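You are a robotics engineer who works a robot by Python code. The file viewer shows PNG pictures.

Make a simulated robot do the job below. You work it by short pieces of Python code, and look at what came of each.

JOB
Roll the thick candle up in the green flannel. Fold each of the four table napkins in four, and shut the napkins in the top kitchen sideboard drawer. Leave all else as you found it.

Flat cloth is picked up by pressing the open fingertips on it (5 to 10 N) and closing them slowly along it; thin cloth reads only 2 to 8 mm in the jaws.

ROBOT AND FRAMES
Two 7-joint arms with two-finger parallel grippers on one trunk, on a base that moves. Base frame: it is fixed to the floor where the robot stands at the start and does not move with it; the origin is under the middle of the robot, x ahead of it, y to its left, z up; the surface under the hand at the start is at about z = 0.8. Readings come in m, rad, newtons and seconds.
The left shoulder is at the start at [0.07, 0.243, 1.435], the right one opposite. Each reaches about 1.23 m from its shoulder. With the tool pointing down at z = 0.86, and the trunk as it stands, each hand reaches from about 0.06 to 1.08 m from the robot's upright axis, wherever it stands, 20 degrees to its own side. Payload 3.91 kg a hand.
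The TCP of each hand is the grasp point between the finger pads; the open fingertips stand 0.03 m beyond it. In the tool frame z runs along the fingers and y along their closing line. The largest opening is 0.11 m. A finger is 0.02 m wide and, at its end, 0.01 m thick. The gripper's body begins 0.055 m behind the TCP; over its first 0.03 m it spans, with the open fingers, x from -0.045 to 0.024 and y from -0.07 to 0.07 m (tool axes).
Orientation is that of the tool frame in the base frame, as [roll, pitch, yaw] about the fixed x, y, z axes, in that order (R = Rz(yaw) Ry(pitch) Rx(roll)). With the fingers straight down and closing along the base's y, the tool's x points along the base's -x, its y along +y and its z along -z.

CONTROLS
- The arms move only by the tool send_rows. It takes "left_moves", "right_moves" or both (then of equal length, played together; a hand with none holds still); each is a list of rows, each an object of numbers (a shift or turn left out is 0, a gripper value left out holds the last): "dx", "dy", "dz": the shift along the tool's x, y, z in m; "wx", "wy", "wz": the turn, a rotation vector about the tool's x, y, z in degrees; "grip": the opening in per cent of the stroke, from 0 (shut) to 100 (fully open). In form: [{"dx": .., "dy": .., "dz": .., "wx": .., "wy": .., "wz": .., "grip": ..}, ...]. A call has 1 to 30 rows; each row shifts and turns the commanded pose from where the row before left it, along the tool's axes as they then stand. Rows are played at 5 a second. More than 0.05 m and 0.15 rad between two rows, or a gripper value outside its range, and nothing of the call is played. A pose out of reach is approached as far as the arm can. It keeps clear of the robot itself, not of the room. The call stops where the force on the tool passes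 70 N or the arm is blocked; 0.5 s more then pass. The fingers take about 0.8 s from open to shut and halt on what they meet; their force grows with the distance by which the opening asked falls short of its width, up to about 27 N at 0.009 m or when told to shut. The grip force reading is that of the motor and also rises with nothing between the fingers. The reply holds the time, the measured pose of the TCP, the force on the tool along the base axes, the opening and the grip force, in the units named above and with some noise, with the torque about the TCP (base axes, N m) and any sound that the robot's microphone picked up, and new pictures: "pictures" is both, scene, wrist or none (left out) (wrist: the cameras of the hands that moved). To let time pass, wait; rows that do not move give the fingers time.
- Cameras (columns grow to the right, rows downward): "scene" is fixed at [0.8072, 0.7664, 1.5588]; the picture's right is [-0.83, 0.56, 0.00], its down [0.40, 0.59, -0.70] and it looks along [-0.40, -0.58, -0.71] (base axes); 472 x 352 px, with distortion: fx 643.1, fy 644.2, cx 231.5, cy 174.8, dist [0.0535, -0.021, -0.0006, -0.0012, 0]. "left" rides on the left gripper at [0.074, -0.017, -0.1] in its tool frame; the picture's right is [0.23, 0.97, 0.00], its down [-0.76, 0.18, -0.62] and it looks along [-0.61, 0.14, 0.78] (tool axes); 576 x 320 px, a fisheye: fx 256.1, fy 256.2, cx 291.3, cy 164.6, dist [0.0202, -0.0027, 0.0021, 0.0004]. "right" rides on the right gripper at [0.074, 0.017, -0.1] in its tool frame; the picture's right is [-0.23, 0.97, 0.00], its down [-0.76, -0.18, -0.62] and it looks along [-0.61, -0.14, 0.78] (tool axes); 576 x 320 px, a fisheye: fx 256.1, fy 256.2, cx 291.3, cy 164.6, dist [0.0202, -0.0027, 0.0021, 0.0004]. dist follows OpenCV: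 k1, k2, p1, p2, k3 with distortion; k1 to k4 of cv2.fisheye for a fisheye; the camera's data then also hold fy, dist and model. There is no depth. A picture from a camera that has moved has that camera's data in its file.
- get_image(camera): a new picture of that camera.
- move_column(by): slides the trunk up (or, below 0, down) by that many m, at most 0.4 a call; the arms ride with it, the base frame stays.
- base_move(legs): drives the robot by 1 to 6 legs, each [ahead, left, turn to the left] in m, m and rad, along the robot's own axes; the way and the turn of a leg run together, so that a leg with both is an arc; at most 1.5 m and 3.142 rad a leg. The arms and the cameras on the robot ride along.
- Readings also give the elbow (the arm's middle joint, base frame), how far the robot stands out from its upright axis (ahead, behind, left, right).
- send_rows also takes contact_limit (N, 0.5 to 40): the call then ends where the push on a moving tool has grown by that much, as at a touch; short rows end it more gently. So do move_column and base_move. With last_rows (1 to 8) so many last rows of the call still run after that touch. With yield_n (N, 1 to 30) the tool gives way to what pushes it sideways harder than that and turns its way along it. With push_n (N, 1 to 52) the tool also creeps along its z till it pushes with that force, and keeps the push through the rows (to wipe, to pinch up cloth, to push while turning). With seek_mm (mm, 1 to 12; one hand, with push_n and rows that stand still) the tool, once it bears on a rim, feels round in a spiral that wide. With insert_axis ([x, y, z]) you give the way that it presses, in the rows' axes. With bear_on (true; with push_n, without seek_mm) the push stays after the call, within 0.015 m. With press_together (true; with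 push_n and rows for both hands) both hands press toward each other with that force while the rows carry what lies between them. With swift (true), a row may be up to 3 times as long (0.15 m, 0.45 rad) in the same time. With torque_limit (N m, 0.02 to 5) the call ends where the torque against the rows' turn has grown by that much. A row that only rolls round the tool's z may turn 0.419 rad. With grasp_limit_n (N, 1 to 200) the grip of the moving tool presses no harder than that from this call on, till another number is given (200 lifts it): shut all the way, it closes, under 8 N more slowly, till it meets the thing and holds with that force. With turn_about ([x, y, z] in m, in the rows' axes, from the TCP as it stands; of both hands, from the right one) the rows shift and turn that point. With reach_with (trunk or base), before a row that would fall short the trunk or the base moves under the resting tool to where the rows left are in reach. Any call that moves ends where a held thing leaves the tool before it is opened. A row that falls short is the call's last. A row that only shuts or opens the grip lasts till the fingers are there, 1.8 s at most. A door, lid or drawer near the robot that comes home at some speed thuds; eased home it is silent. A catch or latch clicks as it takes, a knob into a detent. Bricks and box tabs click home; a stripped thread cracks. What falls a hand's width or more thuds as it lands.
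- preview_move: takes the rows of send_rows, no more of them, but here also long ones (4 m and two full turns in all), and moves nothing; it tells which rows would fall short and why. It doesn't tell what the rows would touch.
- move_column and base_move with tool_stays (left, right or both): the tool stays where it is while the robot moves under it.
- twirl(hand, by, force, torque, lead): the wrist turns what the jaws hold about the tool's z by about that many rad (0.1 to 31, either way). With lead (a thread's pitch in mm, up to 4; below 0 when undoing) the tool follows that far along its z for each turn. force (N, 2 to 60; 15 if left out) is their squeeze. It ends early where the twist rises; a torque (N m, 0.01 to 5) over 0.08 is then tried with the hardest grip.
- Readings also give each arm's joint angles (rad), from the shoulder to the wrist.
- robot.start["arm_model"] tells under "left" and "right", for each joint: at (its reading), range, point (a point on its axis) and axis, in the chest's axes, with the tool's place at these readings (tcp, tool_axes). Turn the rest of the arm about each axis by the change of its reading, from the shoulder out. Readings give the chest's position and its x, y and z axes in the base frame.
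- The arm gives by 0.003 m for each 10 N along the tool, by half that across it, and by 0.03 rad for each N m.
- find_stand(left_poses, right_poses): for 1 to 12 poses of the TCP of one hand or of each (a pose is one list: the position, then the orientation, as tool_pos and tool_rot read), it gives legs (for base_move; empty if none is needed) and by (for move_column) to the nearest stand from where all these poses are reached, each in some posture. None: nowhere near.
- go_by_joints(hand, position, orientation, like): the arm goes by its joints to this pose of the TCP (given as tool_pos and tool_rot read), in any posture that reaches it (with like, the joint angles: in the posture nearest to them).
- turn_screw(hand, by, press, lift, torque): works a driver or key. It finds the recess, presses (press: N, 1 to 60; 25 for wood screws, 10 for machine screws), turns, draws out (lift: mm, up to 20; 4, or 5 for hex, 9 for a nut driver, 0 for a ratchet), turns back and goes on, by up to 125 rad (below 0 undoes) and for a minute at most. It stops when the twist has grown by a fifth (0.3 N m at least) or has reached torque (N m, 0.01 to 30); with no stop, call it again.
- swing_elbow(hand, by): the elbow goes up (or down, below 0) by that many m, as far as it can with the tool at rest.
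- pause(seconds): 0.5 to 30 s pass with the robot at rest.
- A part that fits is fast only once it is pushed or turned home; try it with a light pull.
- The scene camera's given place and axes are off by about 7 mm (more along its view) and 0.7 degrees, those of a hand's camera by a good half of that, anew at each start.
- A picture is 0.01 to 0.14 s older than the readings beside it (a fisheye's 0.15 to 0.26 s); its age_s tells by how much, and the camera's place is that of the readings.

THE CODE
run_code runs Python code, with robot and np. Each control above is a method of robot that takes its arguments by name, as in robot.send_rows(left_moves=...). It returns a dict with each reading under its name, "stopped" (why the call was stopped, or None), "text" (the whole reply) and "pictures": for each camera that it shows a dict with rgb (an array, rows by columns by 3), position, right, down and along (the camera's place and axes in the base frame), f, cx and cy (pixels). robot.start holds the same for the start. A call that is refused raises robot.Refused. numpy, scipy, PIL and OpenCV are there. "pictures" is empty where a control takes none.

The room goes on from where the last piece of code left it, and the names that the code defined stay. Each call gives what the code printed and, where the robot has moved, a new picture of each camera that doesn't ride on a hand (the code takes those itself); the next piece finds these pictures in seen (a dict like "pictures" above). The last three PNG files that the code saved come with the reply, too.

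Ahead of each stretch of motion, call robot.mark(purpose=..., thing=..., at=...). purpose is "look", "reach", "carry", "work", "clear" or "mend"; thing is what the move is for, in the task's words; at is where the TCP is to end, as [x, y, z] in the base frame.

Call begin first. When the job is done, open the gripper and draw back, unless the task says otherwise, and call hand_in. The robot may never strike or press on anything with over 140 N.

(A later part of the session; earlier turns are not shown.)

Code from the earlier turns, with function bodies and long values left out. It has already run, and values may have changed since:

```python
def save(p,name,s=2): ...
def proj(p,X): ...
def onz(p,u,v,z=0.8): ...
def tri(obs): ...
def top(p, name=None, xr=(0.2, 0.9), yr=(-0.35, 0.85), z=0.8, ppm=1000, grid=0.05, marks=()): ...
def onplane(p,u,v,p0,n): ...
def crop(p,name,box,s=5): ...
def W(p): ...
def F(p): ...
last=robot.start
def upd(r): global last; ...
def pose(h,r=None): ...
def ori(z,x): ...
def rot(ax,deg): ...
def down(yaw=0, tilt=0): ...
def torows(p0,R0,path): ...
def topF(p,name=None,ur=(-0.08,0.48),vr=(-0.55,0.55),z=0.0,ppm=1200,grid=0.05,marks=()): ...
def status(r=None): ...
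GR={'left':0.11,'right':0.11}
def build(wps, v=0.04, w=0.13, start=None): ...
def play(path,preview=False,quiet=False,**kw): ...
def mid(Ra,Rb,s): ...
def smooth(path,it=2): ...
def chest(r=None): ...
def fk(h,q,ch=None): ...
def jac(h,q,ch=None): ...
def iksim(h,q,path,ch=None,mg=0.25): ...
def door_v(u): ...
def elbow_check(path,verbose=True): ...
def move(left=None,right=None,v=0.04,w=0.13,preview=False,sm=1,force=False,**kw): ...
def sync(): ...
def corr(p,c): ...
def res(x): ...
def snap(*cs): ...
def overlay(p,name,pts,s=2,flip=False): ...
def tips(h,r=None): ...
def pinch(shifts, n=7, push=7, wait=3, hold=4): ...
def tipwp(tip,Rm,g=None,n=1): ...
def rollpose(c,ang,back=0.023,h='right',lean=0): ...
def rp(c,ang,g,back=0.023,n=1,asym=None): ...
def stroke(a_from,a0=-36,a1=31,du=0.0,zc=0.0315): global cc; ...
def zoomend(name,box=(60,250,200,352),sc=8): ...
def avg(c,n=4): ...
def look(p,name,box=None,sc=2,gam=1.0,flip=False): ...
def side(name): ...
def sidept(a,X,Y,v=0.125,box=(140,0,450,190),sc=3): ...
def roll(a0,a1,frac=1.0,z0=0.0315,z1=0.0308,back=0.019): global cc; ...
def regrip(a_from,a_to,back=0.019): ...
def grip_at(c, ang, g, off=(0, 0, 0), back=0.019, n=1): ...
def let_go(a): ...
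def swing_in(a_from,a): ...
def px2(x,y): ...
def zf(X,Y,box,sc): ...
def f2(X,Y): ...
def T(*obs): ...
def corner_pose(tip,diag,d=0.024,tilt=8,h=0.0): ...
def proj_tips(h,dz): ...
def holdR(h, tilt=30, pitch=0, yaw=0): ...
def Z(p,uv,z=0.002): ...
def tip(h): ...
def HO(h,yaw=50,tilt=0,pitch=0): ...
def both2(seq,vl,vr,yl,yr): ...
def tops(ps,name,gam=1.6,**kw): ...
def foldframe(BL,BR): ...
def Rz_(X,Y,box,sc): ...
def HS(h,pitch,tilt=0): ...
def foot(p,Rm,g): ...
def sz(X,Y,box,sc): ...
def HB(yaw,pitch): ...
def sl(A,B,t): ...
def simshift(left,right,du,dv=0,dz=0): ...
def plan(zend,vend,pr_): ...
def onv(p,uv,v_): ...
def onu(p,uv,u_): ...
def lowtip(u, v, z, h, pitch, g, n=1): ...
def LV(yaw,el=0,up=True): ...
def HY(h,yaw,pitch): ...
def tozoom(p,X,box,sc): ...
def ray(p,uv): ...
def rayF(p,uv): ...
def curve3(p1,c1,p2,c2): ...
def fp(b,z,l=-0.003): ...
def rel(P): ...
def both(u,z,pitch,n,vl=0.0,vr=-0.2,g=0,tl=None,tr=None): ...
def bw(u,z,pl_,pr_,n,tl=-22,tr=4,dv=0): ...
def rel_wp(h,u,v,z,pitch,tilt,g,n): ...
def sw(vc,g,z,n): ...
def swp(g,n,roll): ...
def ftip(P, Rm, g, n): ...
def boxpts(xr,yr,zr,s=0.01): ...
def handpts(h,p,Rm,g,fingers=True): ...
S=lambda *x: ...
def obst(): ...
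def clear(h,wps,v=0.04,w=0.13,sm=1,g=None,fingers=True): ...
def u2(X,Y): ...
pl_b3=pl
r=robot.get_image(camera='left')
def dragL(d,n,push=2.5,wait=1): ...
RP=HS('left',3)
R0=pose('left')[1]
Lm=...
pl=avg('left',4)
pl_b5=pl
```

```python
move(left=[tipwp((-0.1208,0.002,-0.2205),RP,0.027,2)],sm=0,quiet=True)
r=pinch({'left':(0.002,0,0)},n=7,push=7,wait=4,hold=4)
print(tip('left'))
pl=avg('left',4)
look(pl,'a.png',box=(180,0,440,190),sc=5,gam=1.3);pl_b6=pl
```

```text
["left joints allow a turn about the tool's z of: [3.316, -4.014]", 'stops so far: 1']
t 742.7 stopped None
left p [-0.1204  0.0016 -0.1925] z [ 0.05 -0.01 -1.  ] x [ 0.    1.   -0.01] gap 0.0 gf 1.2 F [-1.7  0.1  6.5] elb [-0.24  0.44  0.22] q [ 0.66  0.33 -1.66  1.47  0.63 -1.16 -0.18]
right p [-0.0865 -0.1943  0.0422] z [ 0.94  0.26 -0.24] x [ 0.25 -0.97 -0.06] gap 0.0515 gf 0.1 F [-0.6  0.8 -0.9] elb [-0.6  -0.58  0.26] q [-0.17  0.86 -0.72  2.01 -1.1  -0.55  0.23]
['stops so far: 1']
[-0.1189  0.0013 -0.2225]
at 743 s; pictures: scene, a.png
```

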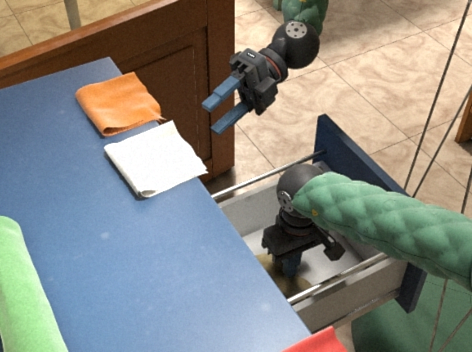

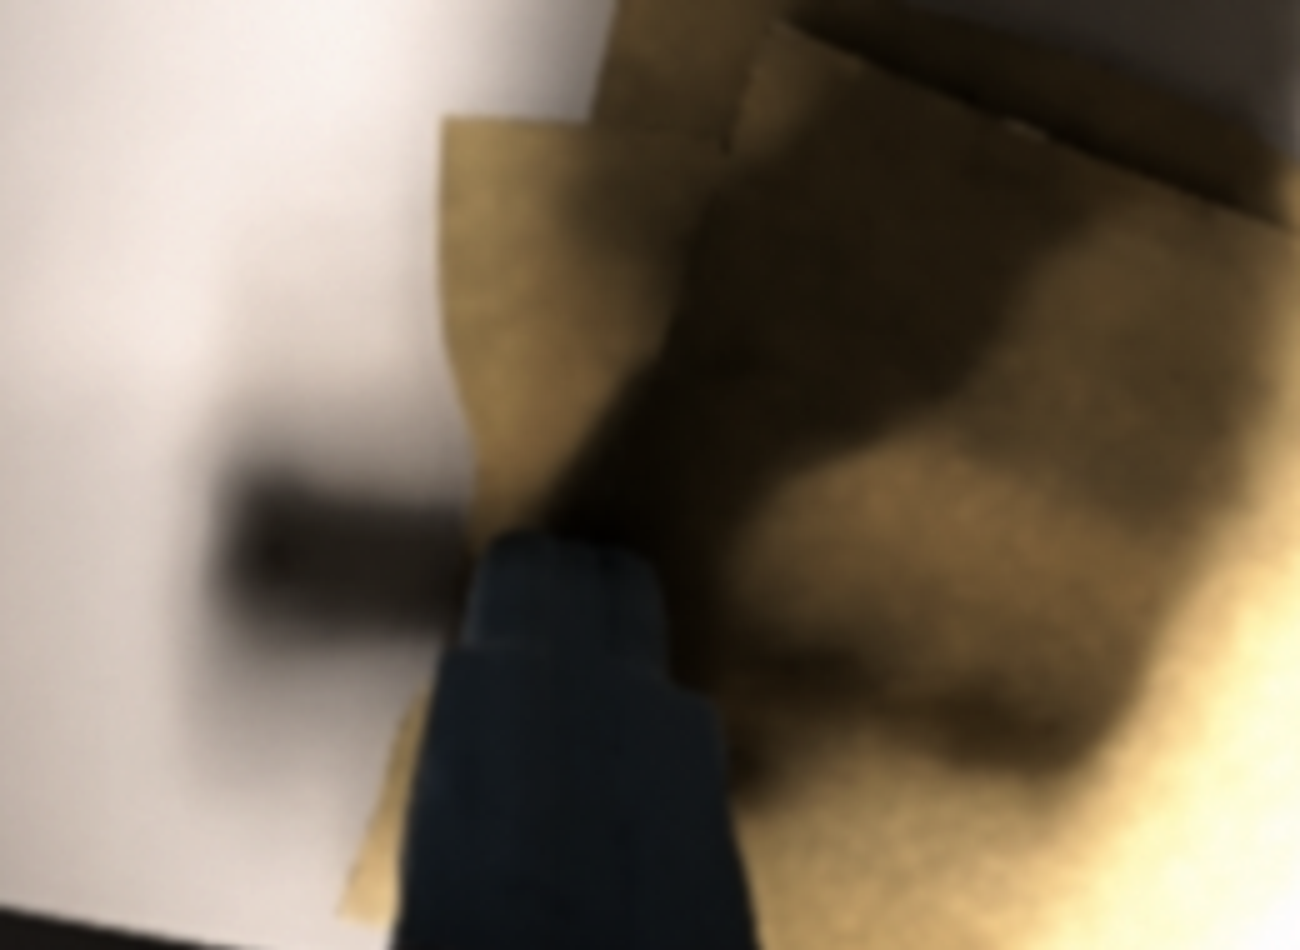

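```python
tops([pl_b5,pl_b6],'c.png',gam=0.8,ur=(-0.17,0.05),vr=(-0.09,0.10),z=-0.222,ppm=3600,grid=0.02)
ps=avg('scene',4);look(ps,'b.png',box=(240,225,330,315),sc=11,gam=0.8)
look(pl_b6,'a.png',sc=2,gam=0.8)
```

```text
at 743 s; pictures: c.png, b.png, a.png
```

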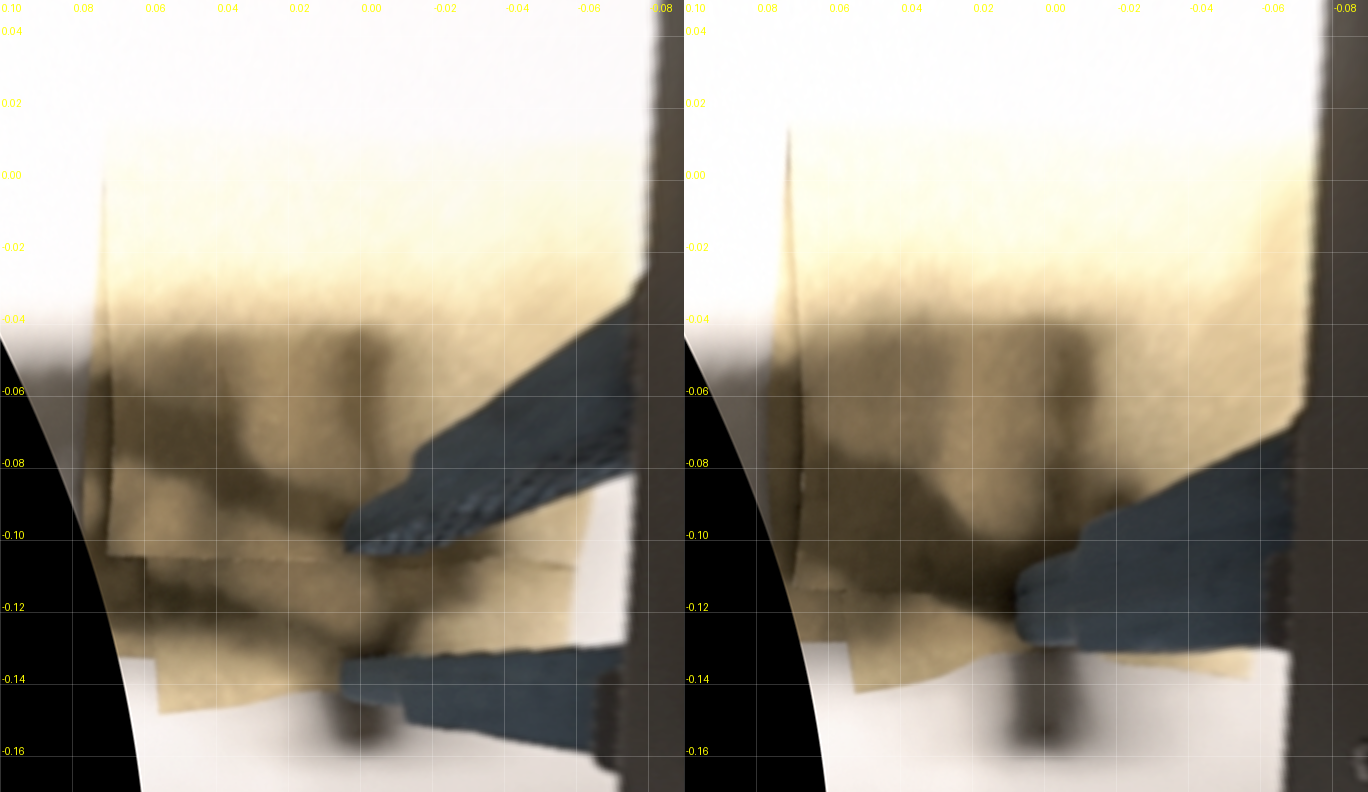

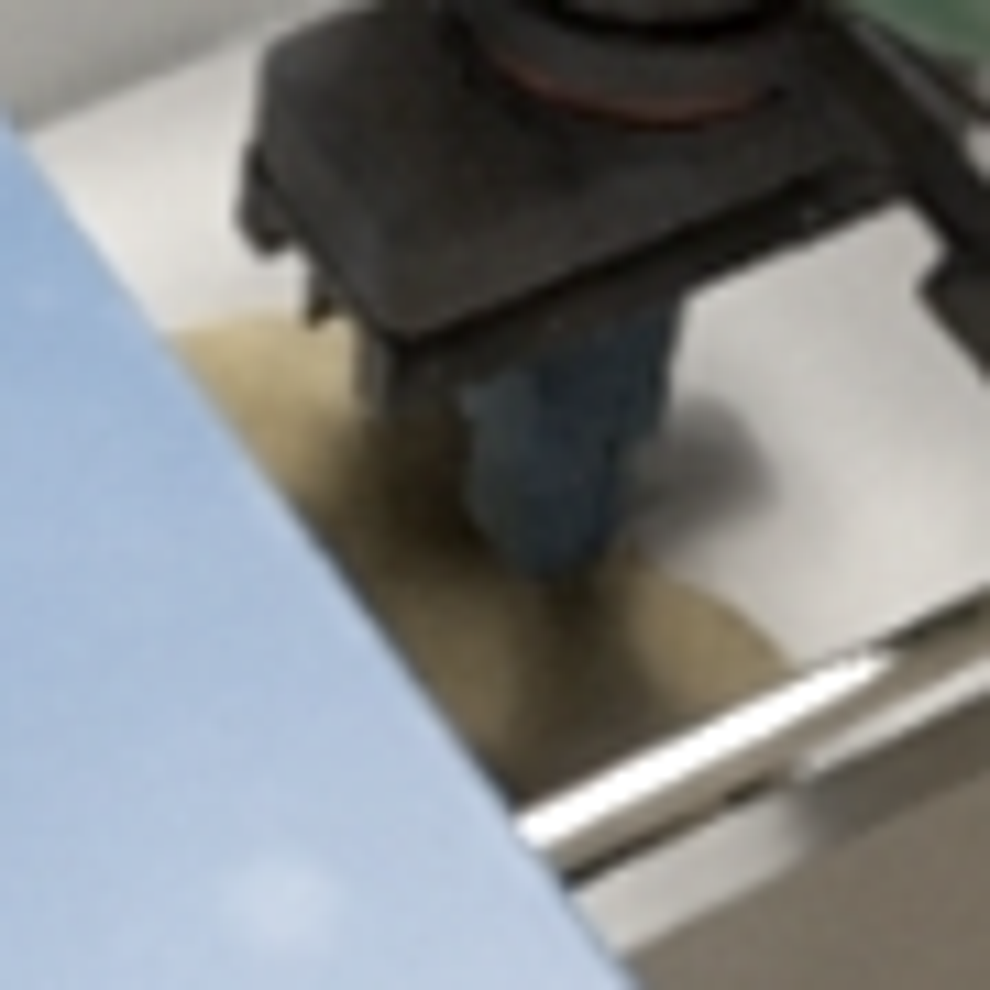

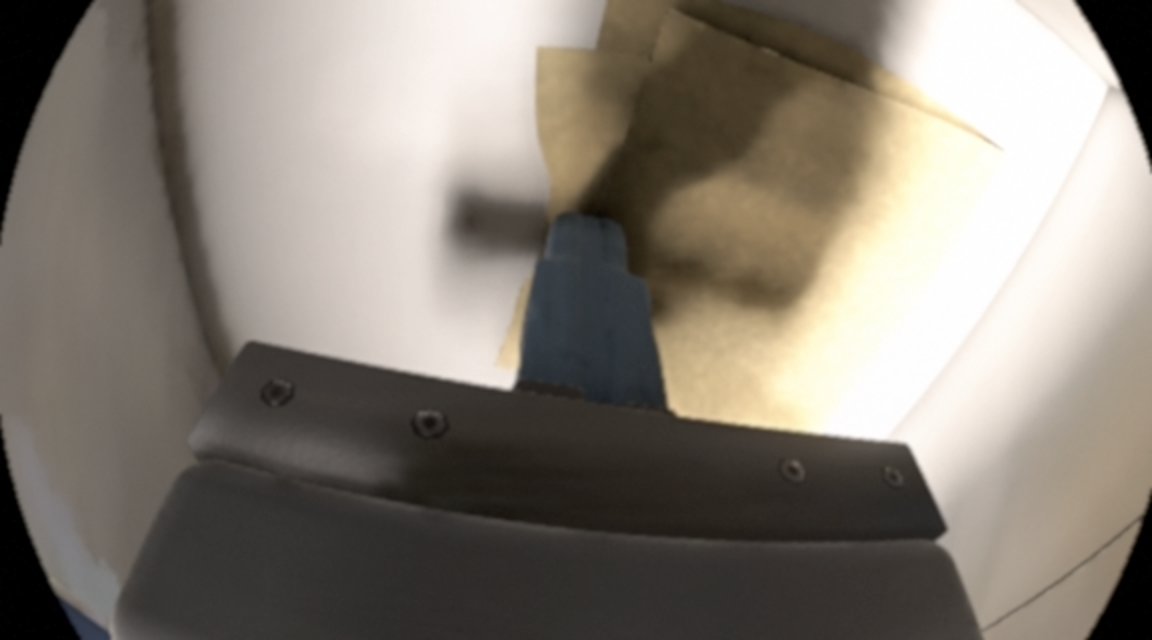

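```python
dragL((-0.014,0,0),4,push=4,wait=0)
t_=tip('left')
move(left=[tipwp((t_[0],0.002,-0.212),RP,0.0,2),tipwp((t_[0]+0.002,0.002,-0.203),RP,0.022,3)],sm=0)
pl=avg('left',4);pl_b7=pl
tops([pl_b5,pl_b7],'c.png',gam=0.9,ur=(-0.18,0.05),vr=(-0.09,0.10),z=-0.222,ppm=3600,grid=0.02)
look(pl,'a.png',sc=2,gam=0.9)
```

```text
t 743.9 stopped None
left p [-0.1339  0.0025 -0.1923] z [ 0.05 -0.01 -1.  ] x [ 0.    1.   -0.01] gap 0.0 gf 0.9 F [0.2 0.4 3.4] elb [-0.25  0.45  0.22] q [ 0.65  0.34 -1.67  1.49  0.61 -1.17 -0.16]
right p [-0.0866 -0.1943  0.0422] z [ 0.94  0.26 -0.24] x [ 0.25 -0.97 -0.06] gap 0.0515 gf 0.0 F [-0.6  0.9 -0.9] elb [-0.6  -0.58  0.26] q [-0.17  0.86 -0.72  2.01 -1.1  -0.55  0.23]
[-0.1323  0.0023 -0.2223]
   ["left joints allow a turn about the tool's z of: [3.491, -4.014]", 'stops so far: 1']
t 745.1 stopped None
left p [-0.1325  0.0022 -0.1745] z [ 0.05  0.   -1.  ] x [-0.  1.  0.] gap 0.022 gf 0.1 F [-0.5  0.3  0.2] elb [-0.25  0.45  0.22] q [ 0.66  0.34 -1.66  1.53  0.61 -1.2  -0.14]
right p [-0.0864 -0.1944  0.0423] z [ 0.94  0.26 -0.24] x [ 0.25 -0.97 -0.06] gap 0.0515 gf 0.0 F [-0.5  0.8 -0.9] elb [-0.6  -0.58  0.26] q [-0.17  0.86 -0.72  2.01 -1.1  -0.55  0.23]
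at 745 s; pictures: scene, c.png, a.png
```

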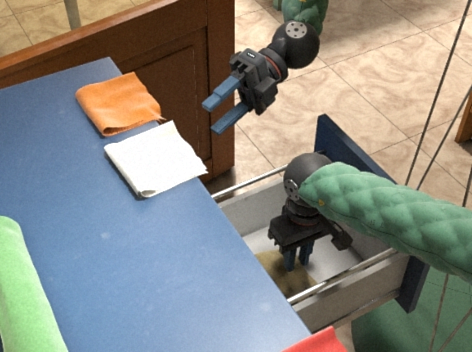

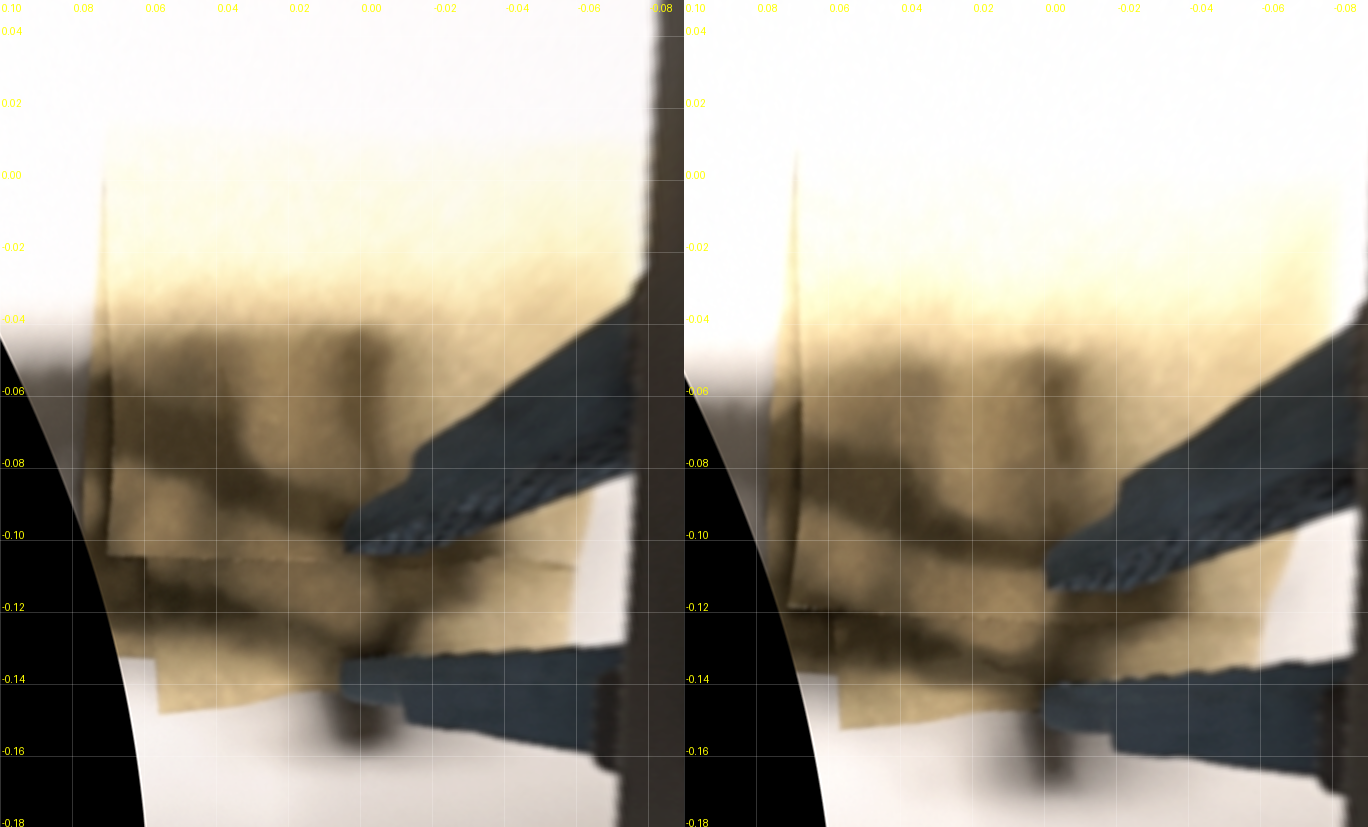

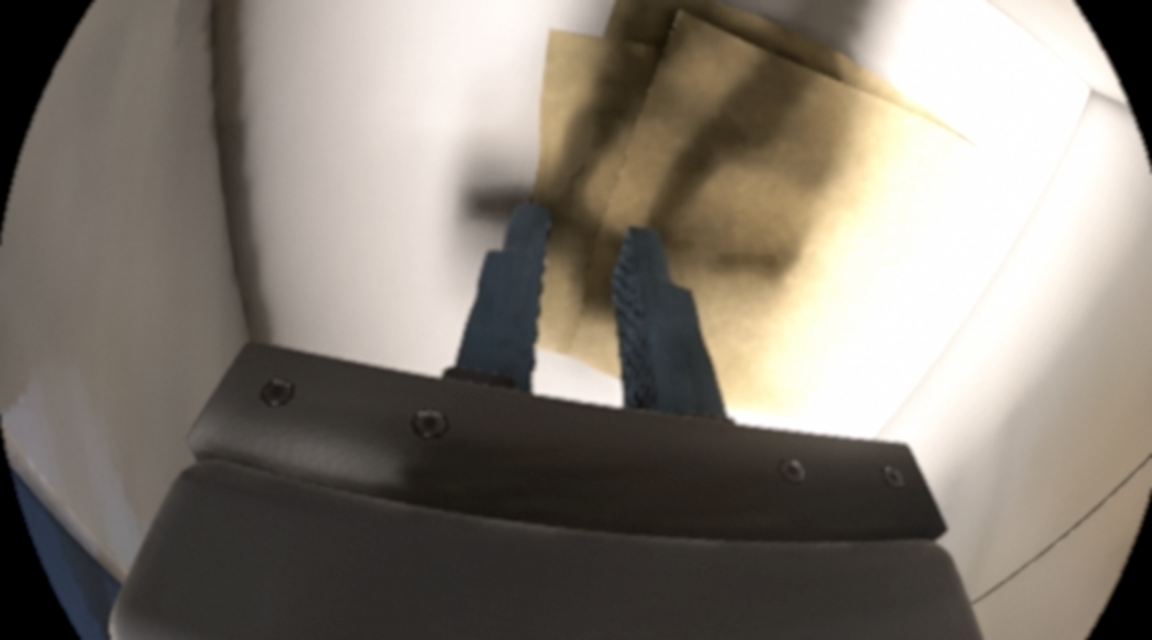

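```python
RP2=HS('left',5)
move(left=[tipwp((-0.1315,0.002,-0.212),RP2,0.021,2),tipwp((-0.1315,0.002,-0.2205),RP2,0.021,2)],sm=0,quiet=True)
def squeeze(h,shift,push=3.5,n=3,wait=3,hold=1):
    p,Rm=pose(h);g0=GR[h];d=Rm.T@np.array(shift,float)/n
    rows=[dict(dx=0.) for _ in range(wait)]
    for i in range(1,n+1):
        rows.append(dict(dx=float(d[0]),dy=float(d[1]),dz=float(d[2]),grip=float(g0*(1-i/n)/0.11*100)))
    rows+=[dict(dx=0.) for _ in range(hold)]
    GR[h]=0
    r=upd(robot.send_rows(**{h+'_moves':rows},push_n=push));sync();status();print(tip(h))
squeeze('left',(-0.012,0,0))
pl=avg('left',4);pl_b8=pl
tops([pl_b7,pl_b8],'c.png',gam=0.9,ur=(-0.18,0.05),vr=(-0.09,0.10),z=-0.222,ppm=3600,grid=0.02)
look(pl,'a.png',sc=2,gam=0.9)
```

```text
["left joints allow a turn about the tool's z of: [3.491, -4.014]", 'stops so far: 1']
t 747.9 stopped None
left p [-0.1456  0.0019 -0.1923] z [ 0.09  0.   -1.  ] x [-0.  1.  0.] gap 0.0011 gf 16.2 F [ 0.7 -0.3  5.3] elb [-0.26  0.45  0.21] q [ 0.63  0.34 -1.67  1.52  0.54 -1.18 -0.11]
right p [-0.0866 -0.1943  0.0422] z [ 0.94  0.26 -0.24] x [ 0.25 -0.97 -0.06] gap 0.0515 gf 0.0 F [-0.5  0.9 -0.9] elb [-0.6  -0.58  0.26] q [-0.17  0.86 -0.72  2.01 -1.1  -0.55  0.23]
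[-0.1428  0.002  -0.2222]
at 748 s; pictures: scene, c.png, a.png
```

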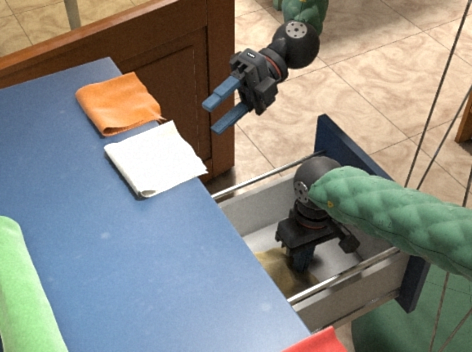

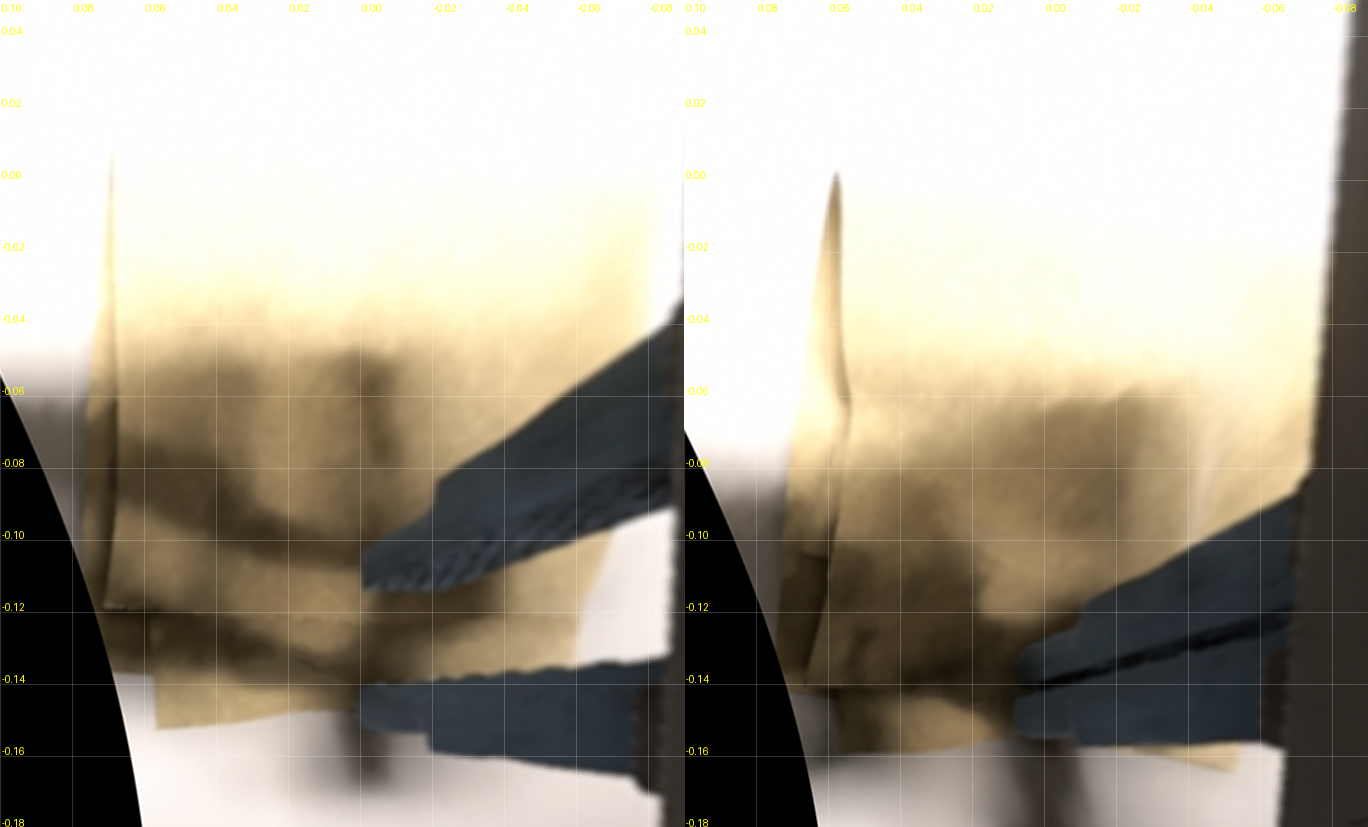

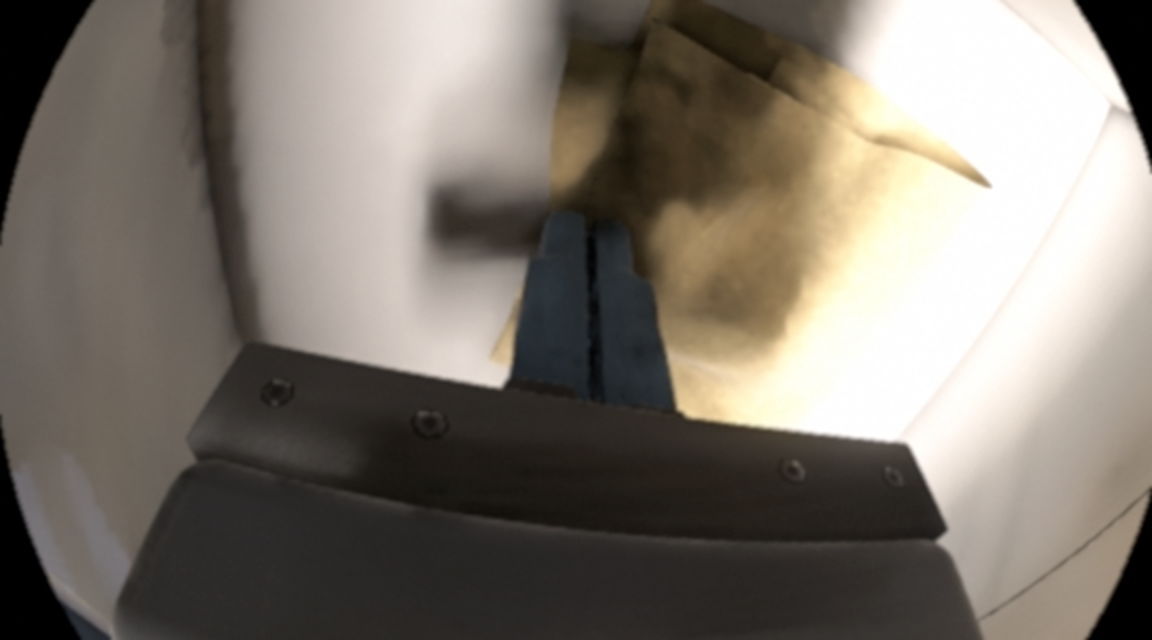

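```python
pl=avg('left',8);pl_b8=pl
look(pl,'a.png',box=(260,0,520,130),sc=6,gam=0.7)
look(pl_b7,'b.png',box=(260,0,520,130),sc=6,gam=0.7)
look(pl_b5,'c.png',box=(260,0,520,130),sc=6,gam=0.7)
```

```text
at 748 s; pictures: a.png, b.png, c.png
```

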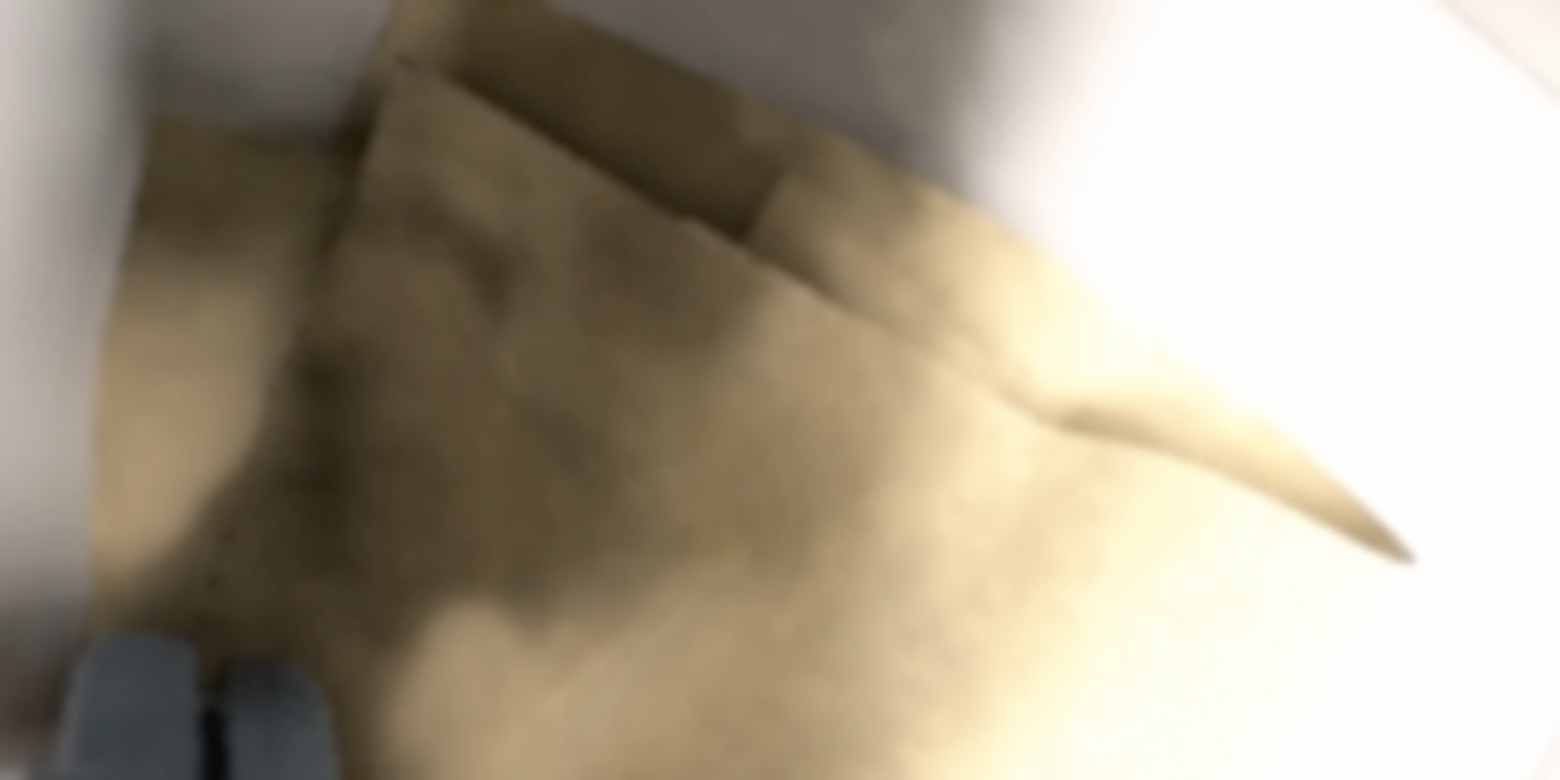

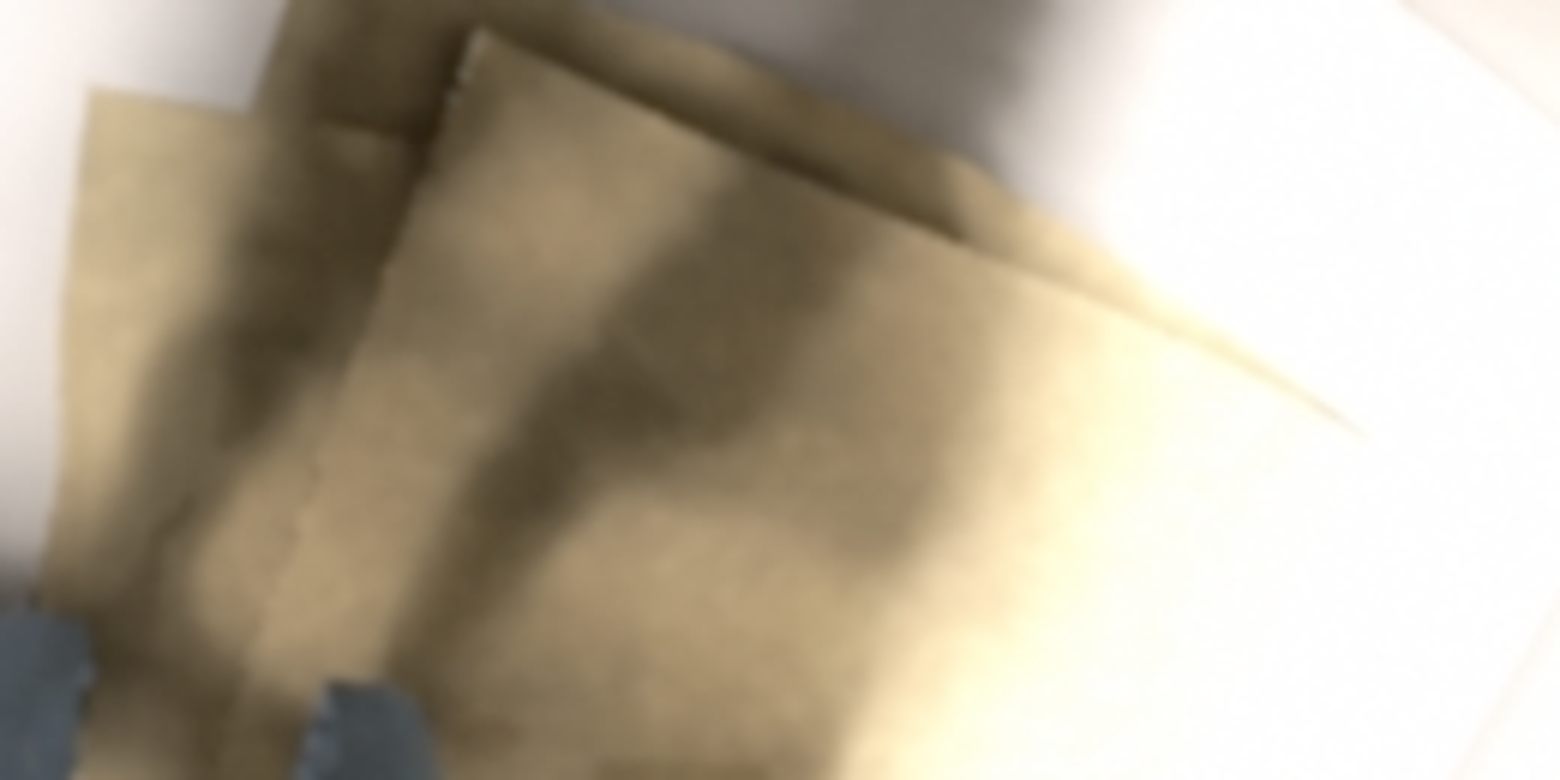

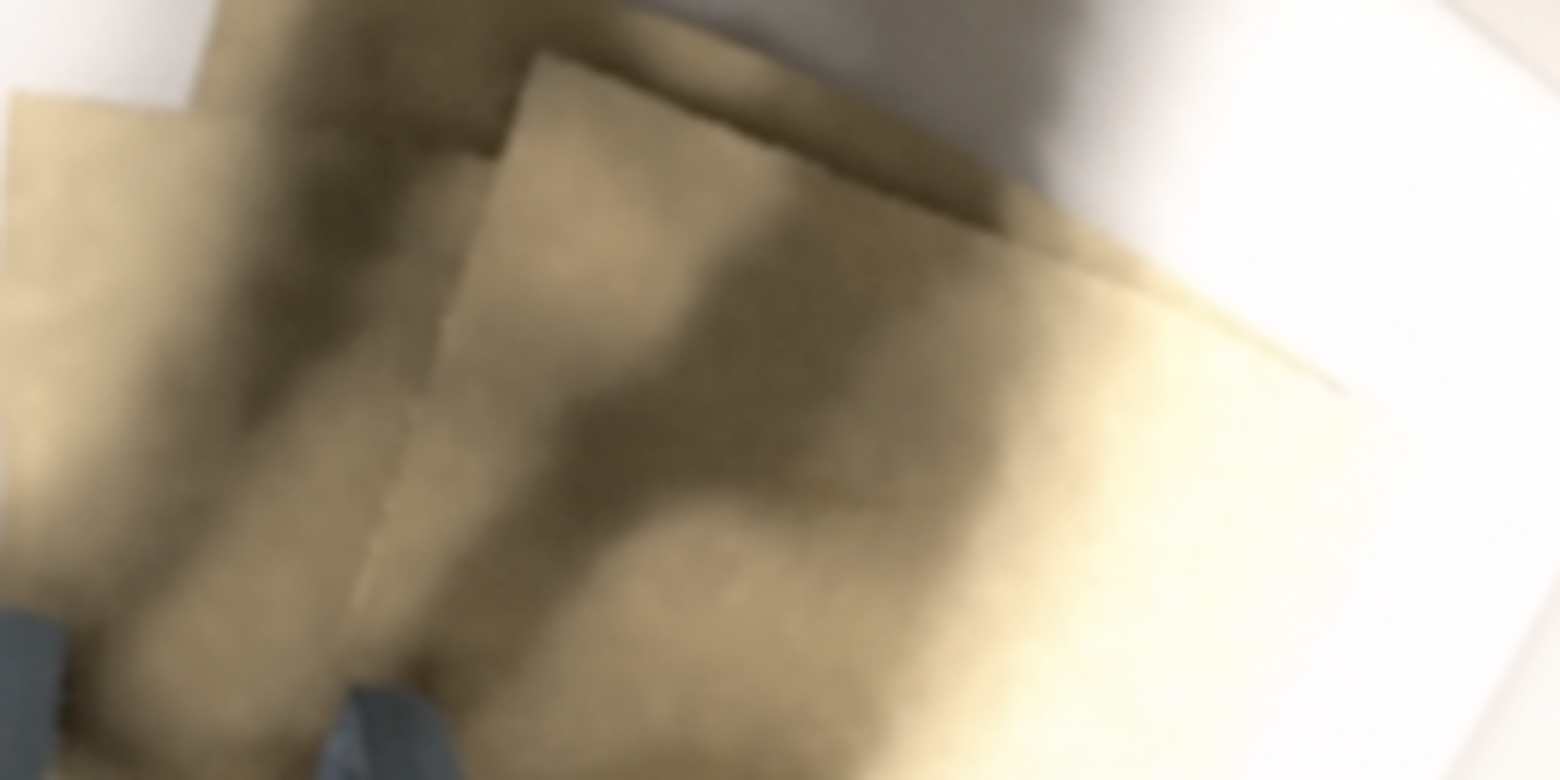

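```python
t_=tip('left')
move(left=[tipwp((t_[0],0.002,-0.217),RP2,0.0,1),tipwp((t_[0],0.002,-0.215),RP2,0.016,3),tipwp((t_[0]+0.015,-0.004,-0.17),RP2,0.04,3)],sm=0)
pl=avg('left',6);pl_b9=pl
tops([pl_b7,pl_b9],'c.png',gam=0.9,ur=(-0.19,0.04),vr=(-0.09,0.10),z=-0.222,ppm=3600,grid=0.02)
look(pl,'a.png',box=(220,0,480,170),sc=6,gam=1.2)
ps=avg('scene',4);look(ps,'b.png',box=(240,225,330,315),sc=11,gam=0.8)
```

```text
["left joints allow a turn about the tool's z of: [3.491, -4.014]", 'stops so far: 1']
t 749.9 stopped None
left p [-0.1308 -0.0044 -0.1413] z [ 0.08  0.   -1.  ] x [0. 1. 0.] gap 0.0405 gf 0.1 F [-0.1  0.1  0.3] elb [-0.24  0.46  0.23] q [ 0.67  0.36 -1.64  1.6   0.58 -1.26 -0.12]
right p [-0.0864 -0.1943  0.0421] z [ 0.94  0.26 -0.24] x [ 0.25 -0.97 -0.06] gap 0.0515 gf 0.0 F [-0.5  0.9 -0.9] elb [-0.6  -0.58  0.26] q [-0.17  0.86 -0.72  2.01 -1.1  -0.55  0.23]
at 750 s; pictures: scene, c.png, a.png, b.png
```

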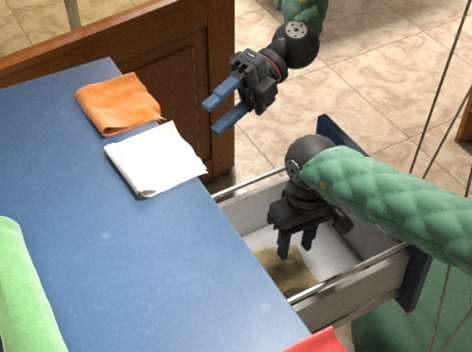

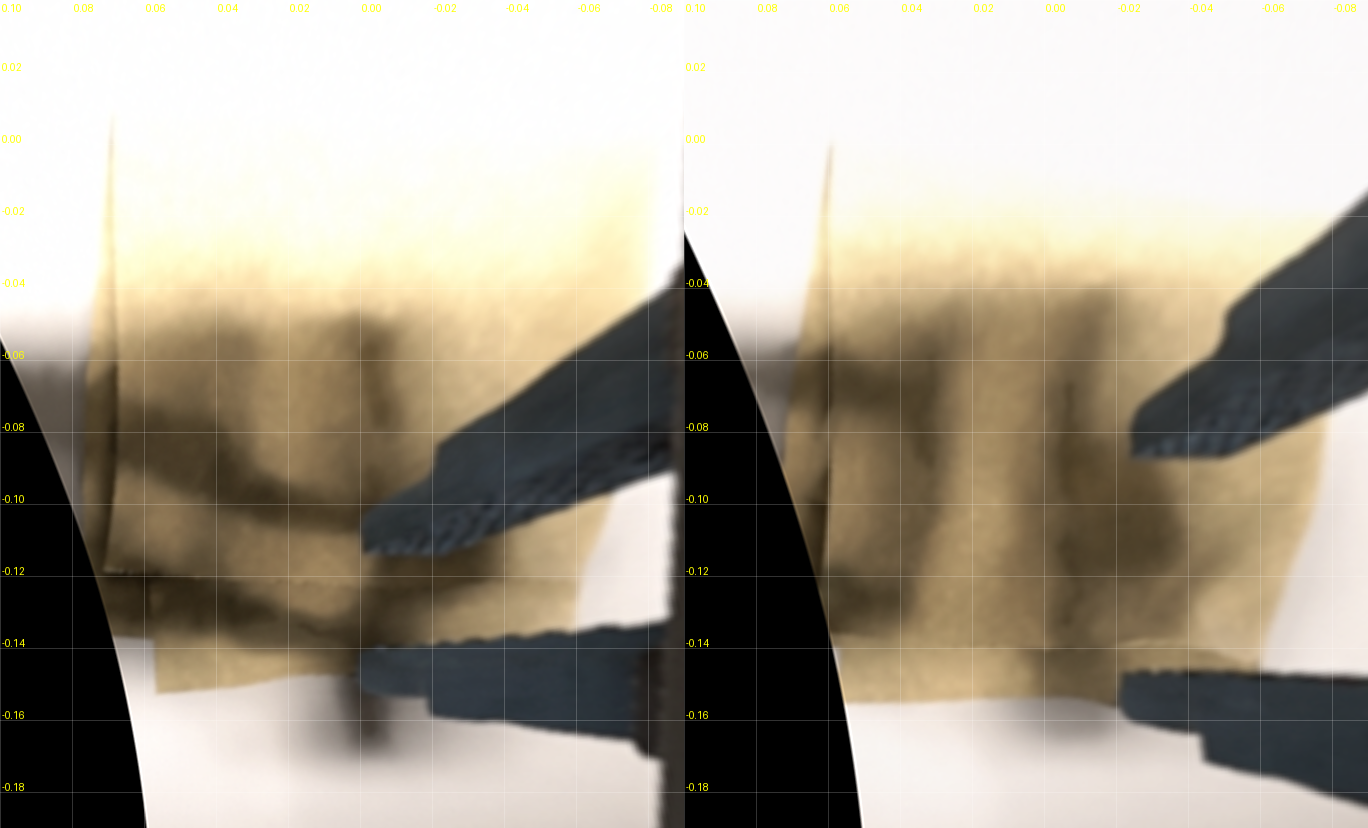

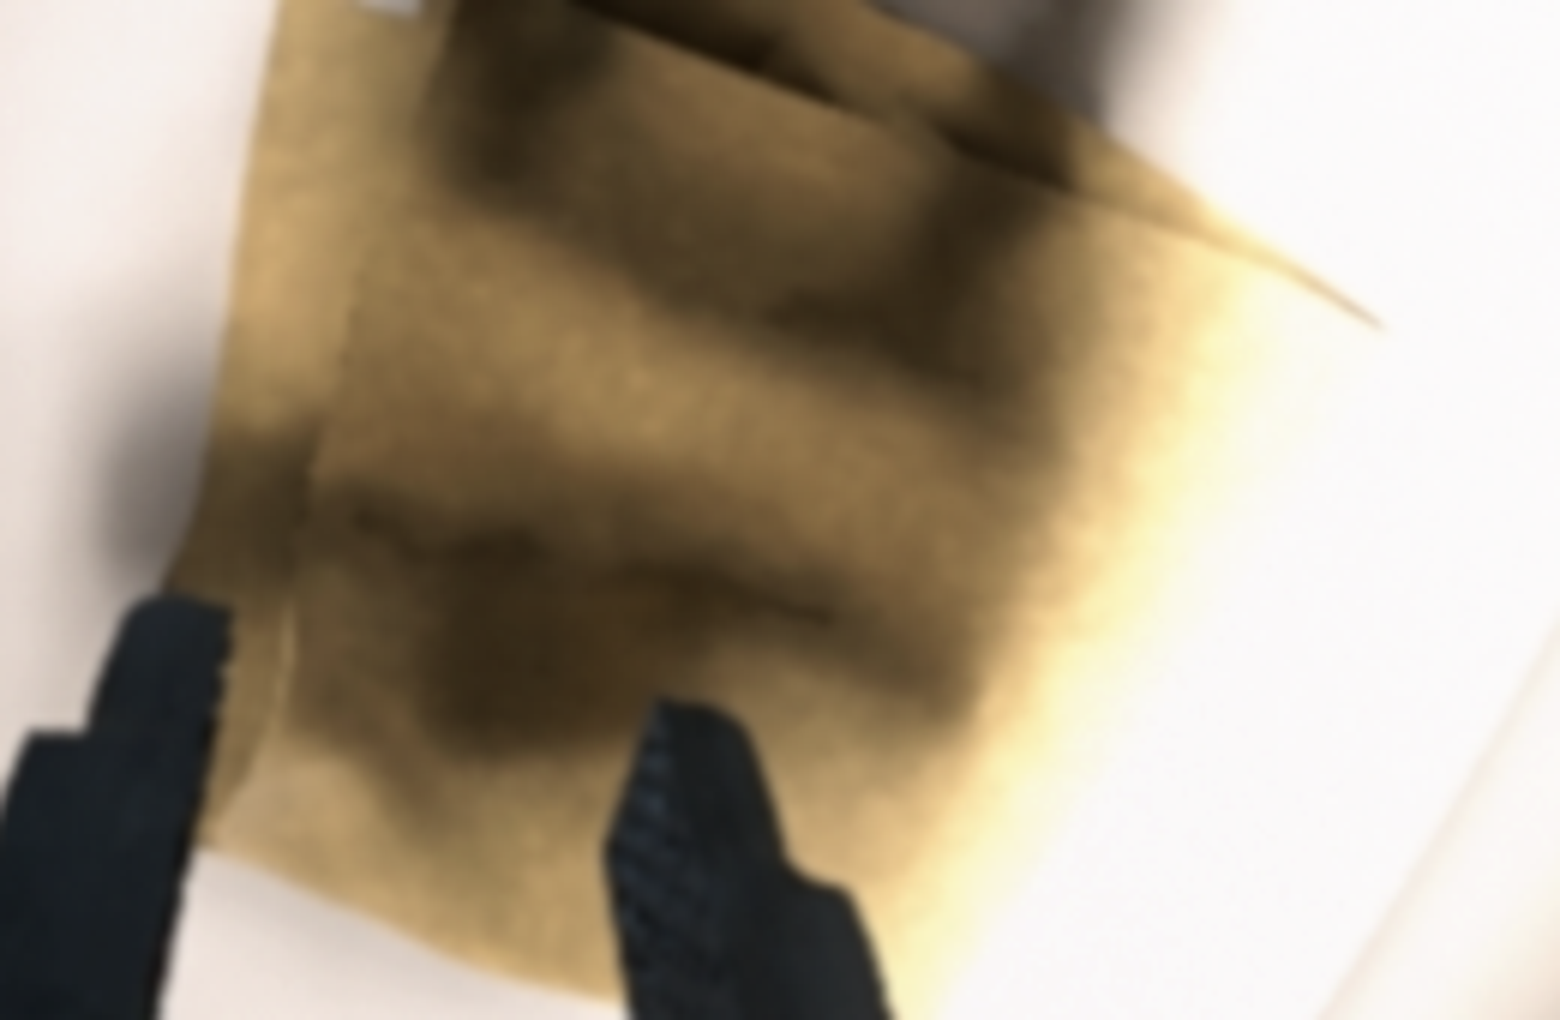

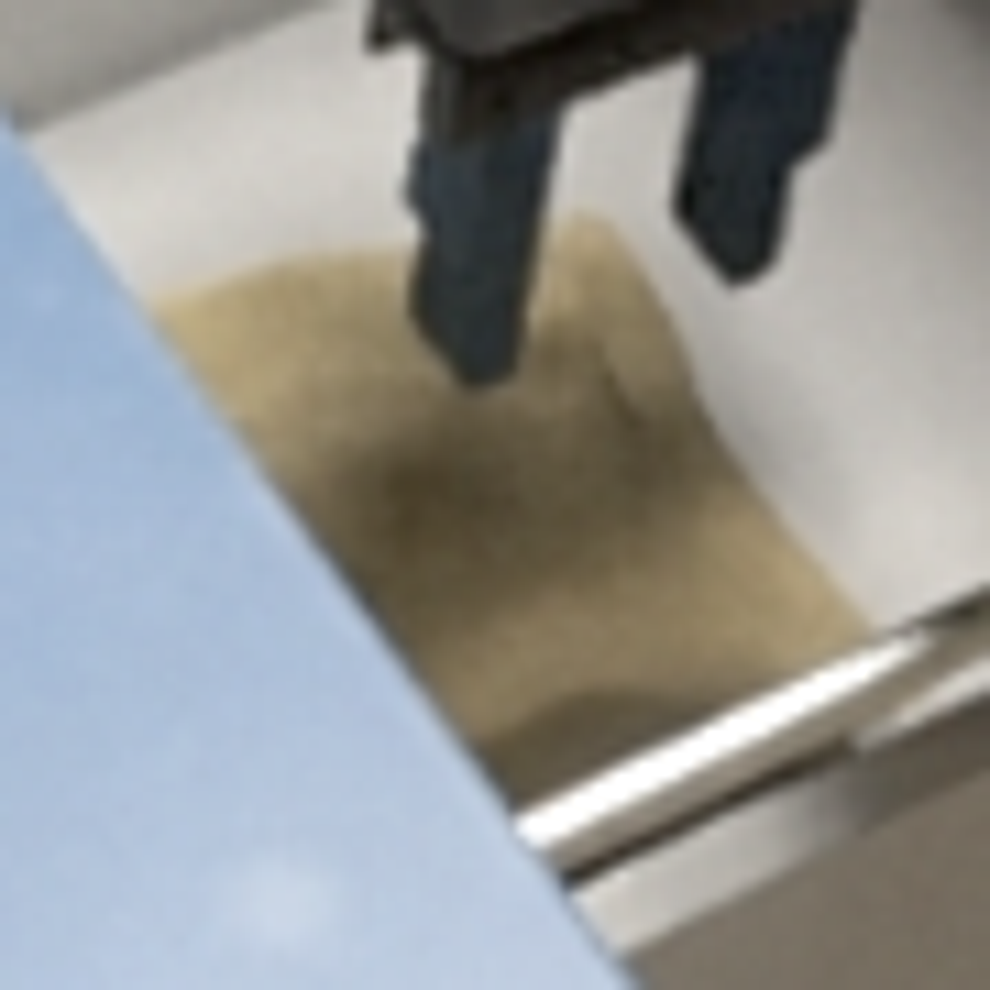

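```python
Lw=[tipwp((-0.115,0.0,-0.125),HS('left',12),0.045,2),tipwp((-0.10,0.03,-0.07),HS('left',22),0.05,3)]
clear('left',Lw)
robot.mark(purpose='clear',thing='beige napkin',at=list(W(Lw[-1][0])))
move(left=Lw)
pl=avg('left',8);pl_b10=pl
tops([pl],'c.png',gam=1.2,ur=(-0.19,0.04),vr=(-0.10,0.11),z=-0.222,ppm=4000,grid=0.02)
look(pl,'a.png',box=(200,0,400,130),sc=7,gam=1.2)
ps=avg('scene',4);look(ps,'b.png',box=(240,225,330,315),sc=11,gam=0.8)
```

```text
left clear [0.051, 0.058, 0.06, 0.063, 0.068] worst at [-0.177  0.118 -0.078]
   ["left joints allow a turn about the tool's z of: [3.84, -3.84]", 'stops so far: 1']
t 751.4 stopped None
left p [-0.1116  0.0306 -0.0424] z [ 0.38 -0.01 -0.93] x [ 0.    1.   -0.01] gap 0.0484 gf 0.1 F [-0.3 -0.   0.2] elb [-0.24  0.52  0.26] q [ 0.72  0.47 -1.66  1.87  0.29 -1.37  0.03]
right p [-0.0866 -0.1942  0.0423] z [ 0.94  0.26 -0.24] x [ 0.25 -0.97 -0.06] gap 0.0515 gf 0.1 F [-0.5  1.  -0.9] elb [-0.6  -0.58  0.26] q [-0.17  0.86 -0.71  2.01 -1.1  -0.55  0.23]
at 751 s; pictures: scene, c.png, a.png, b.png
```

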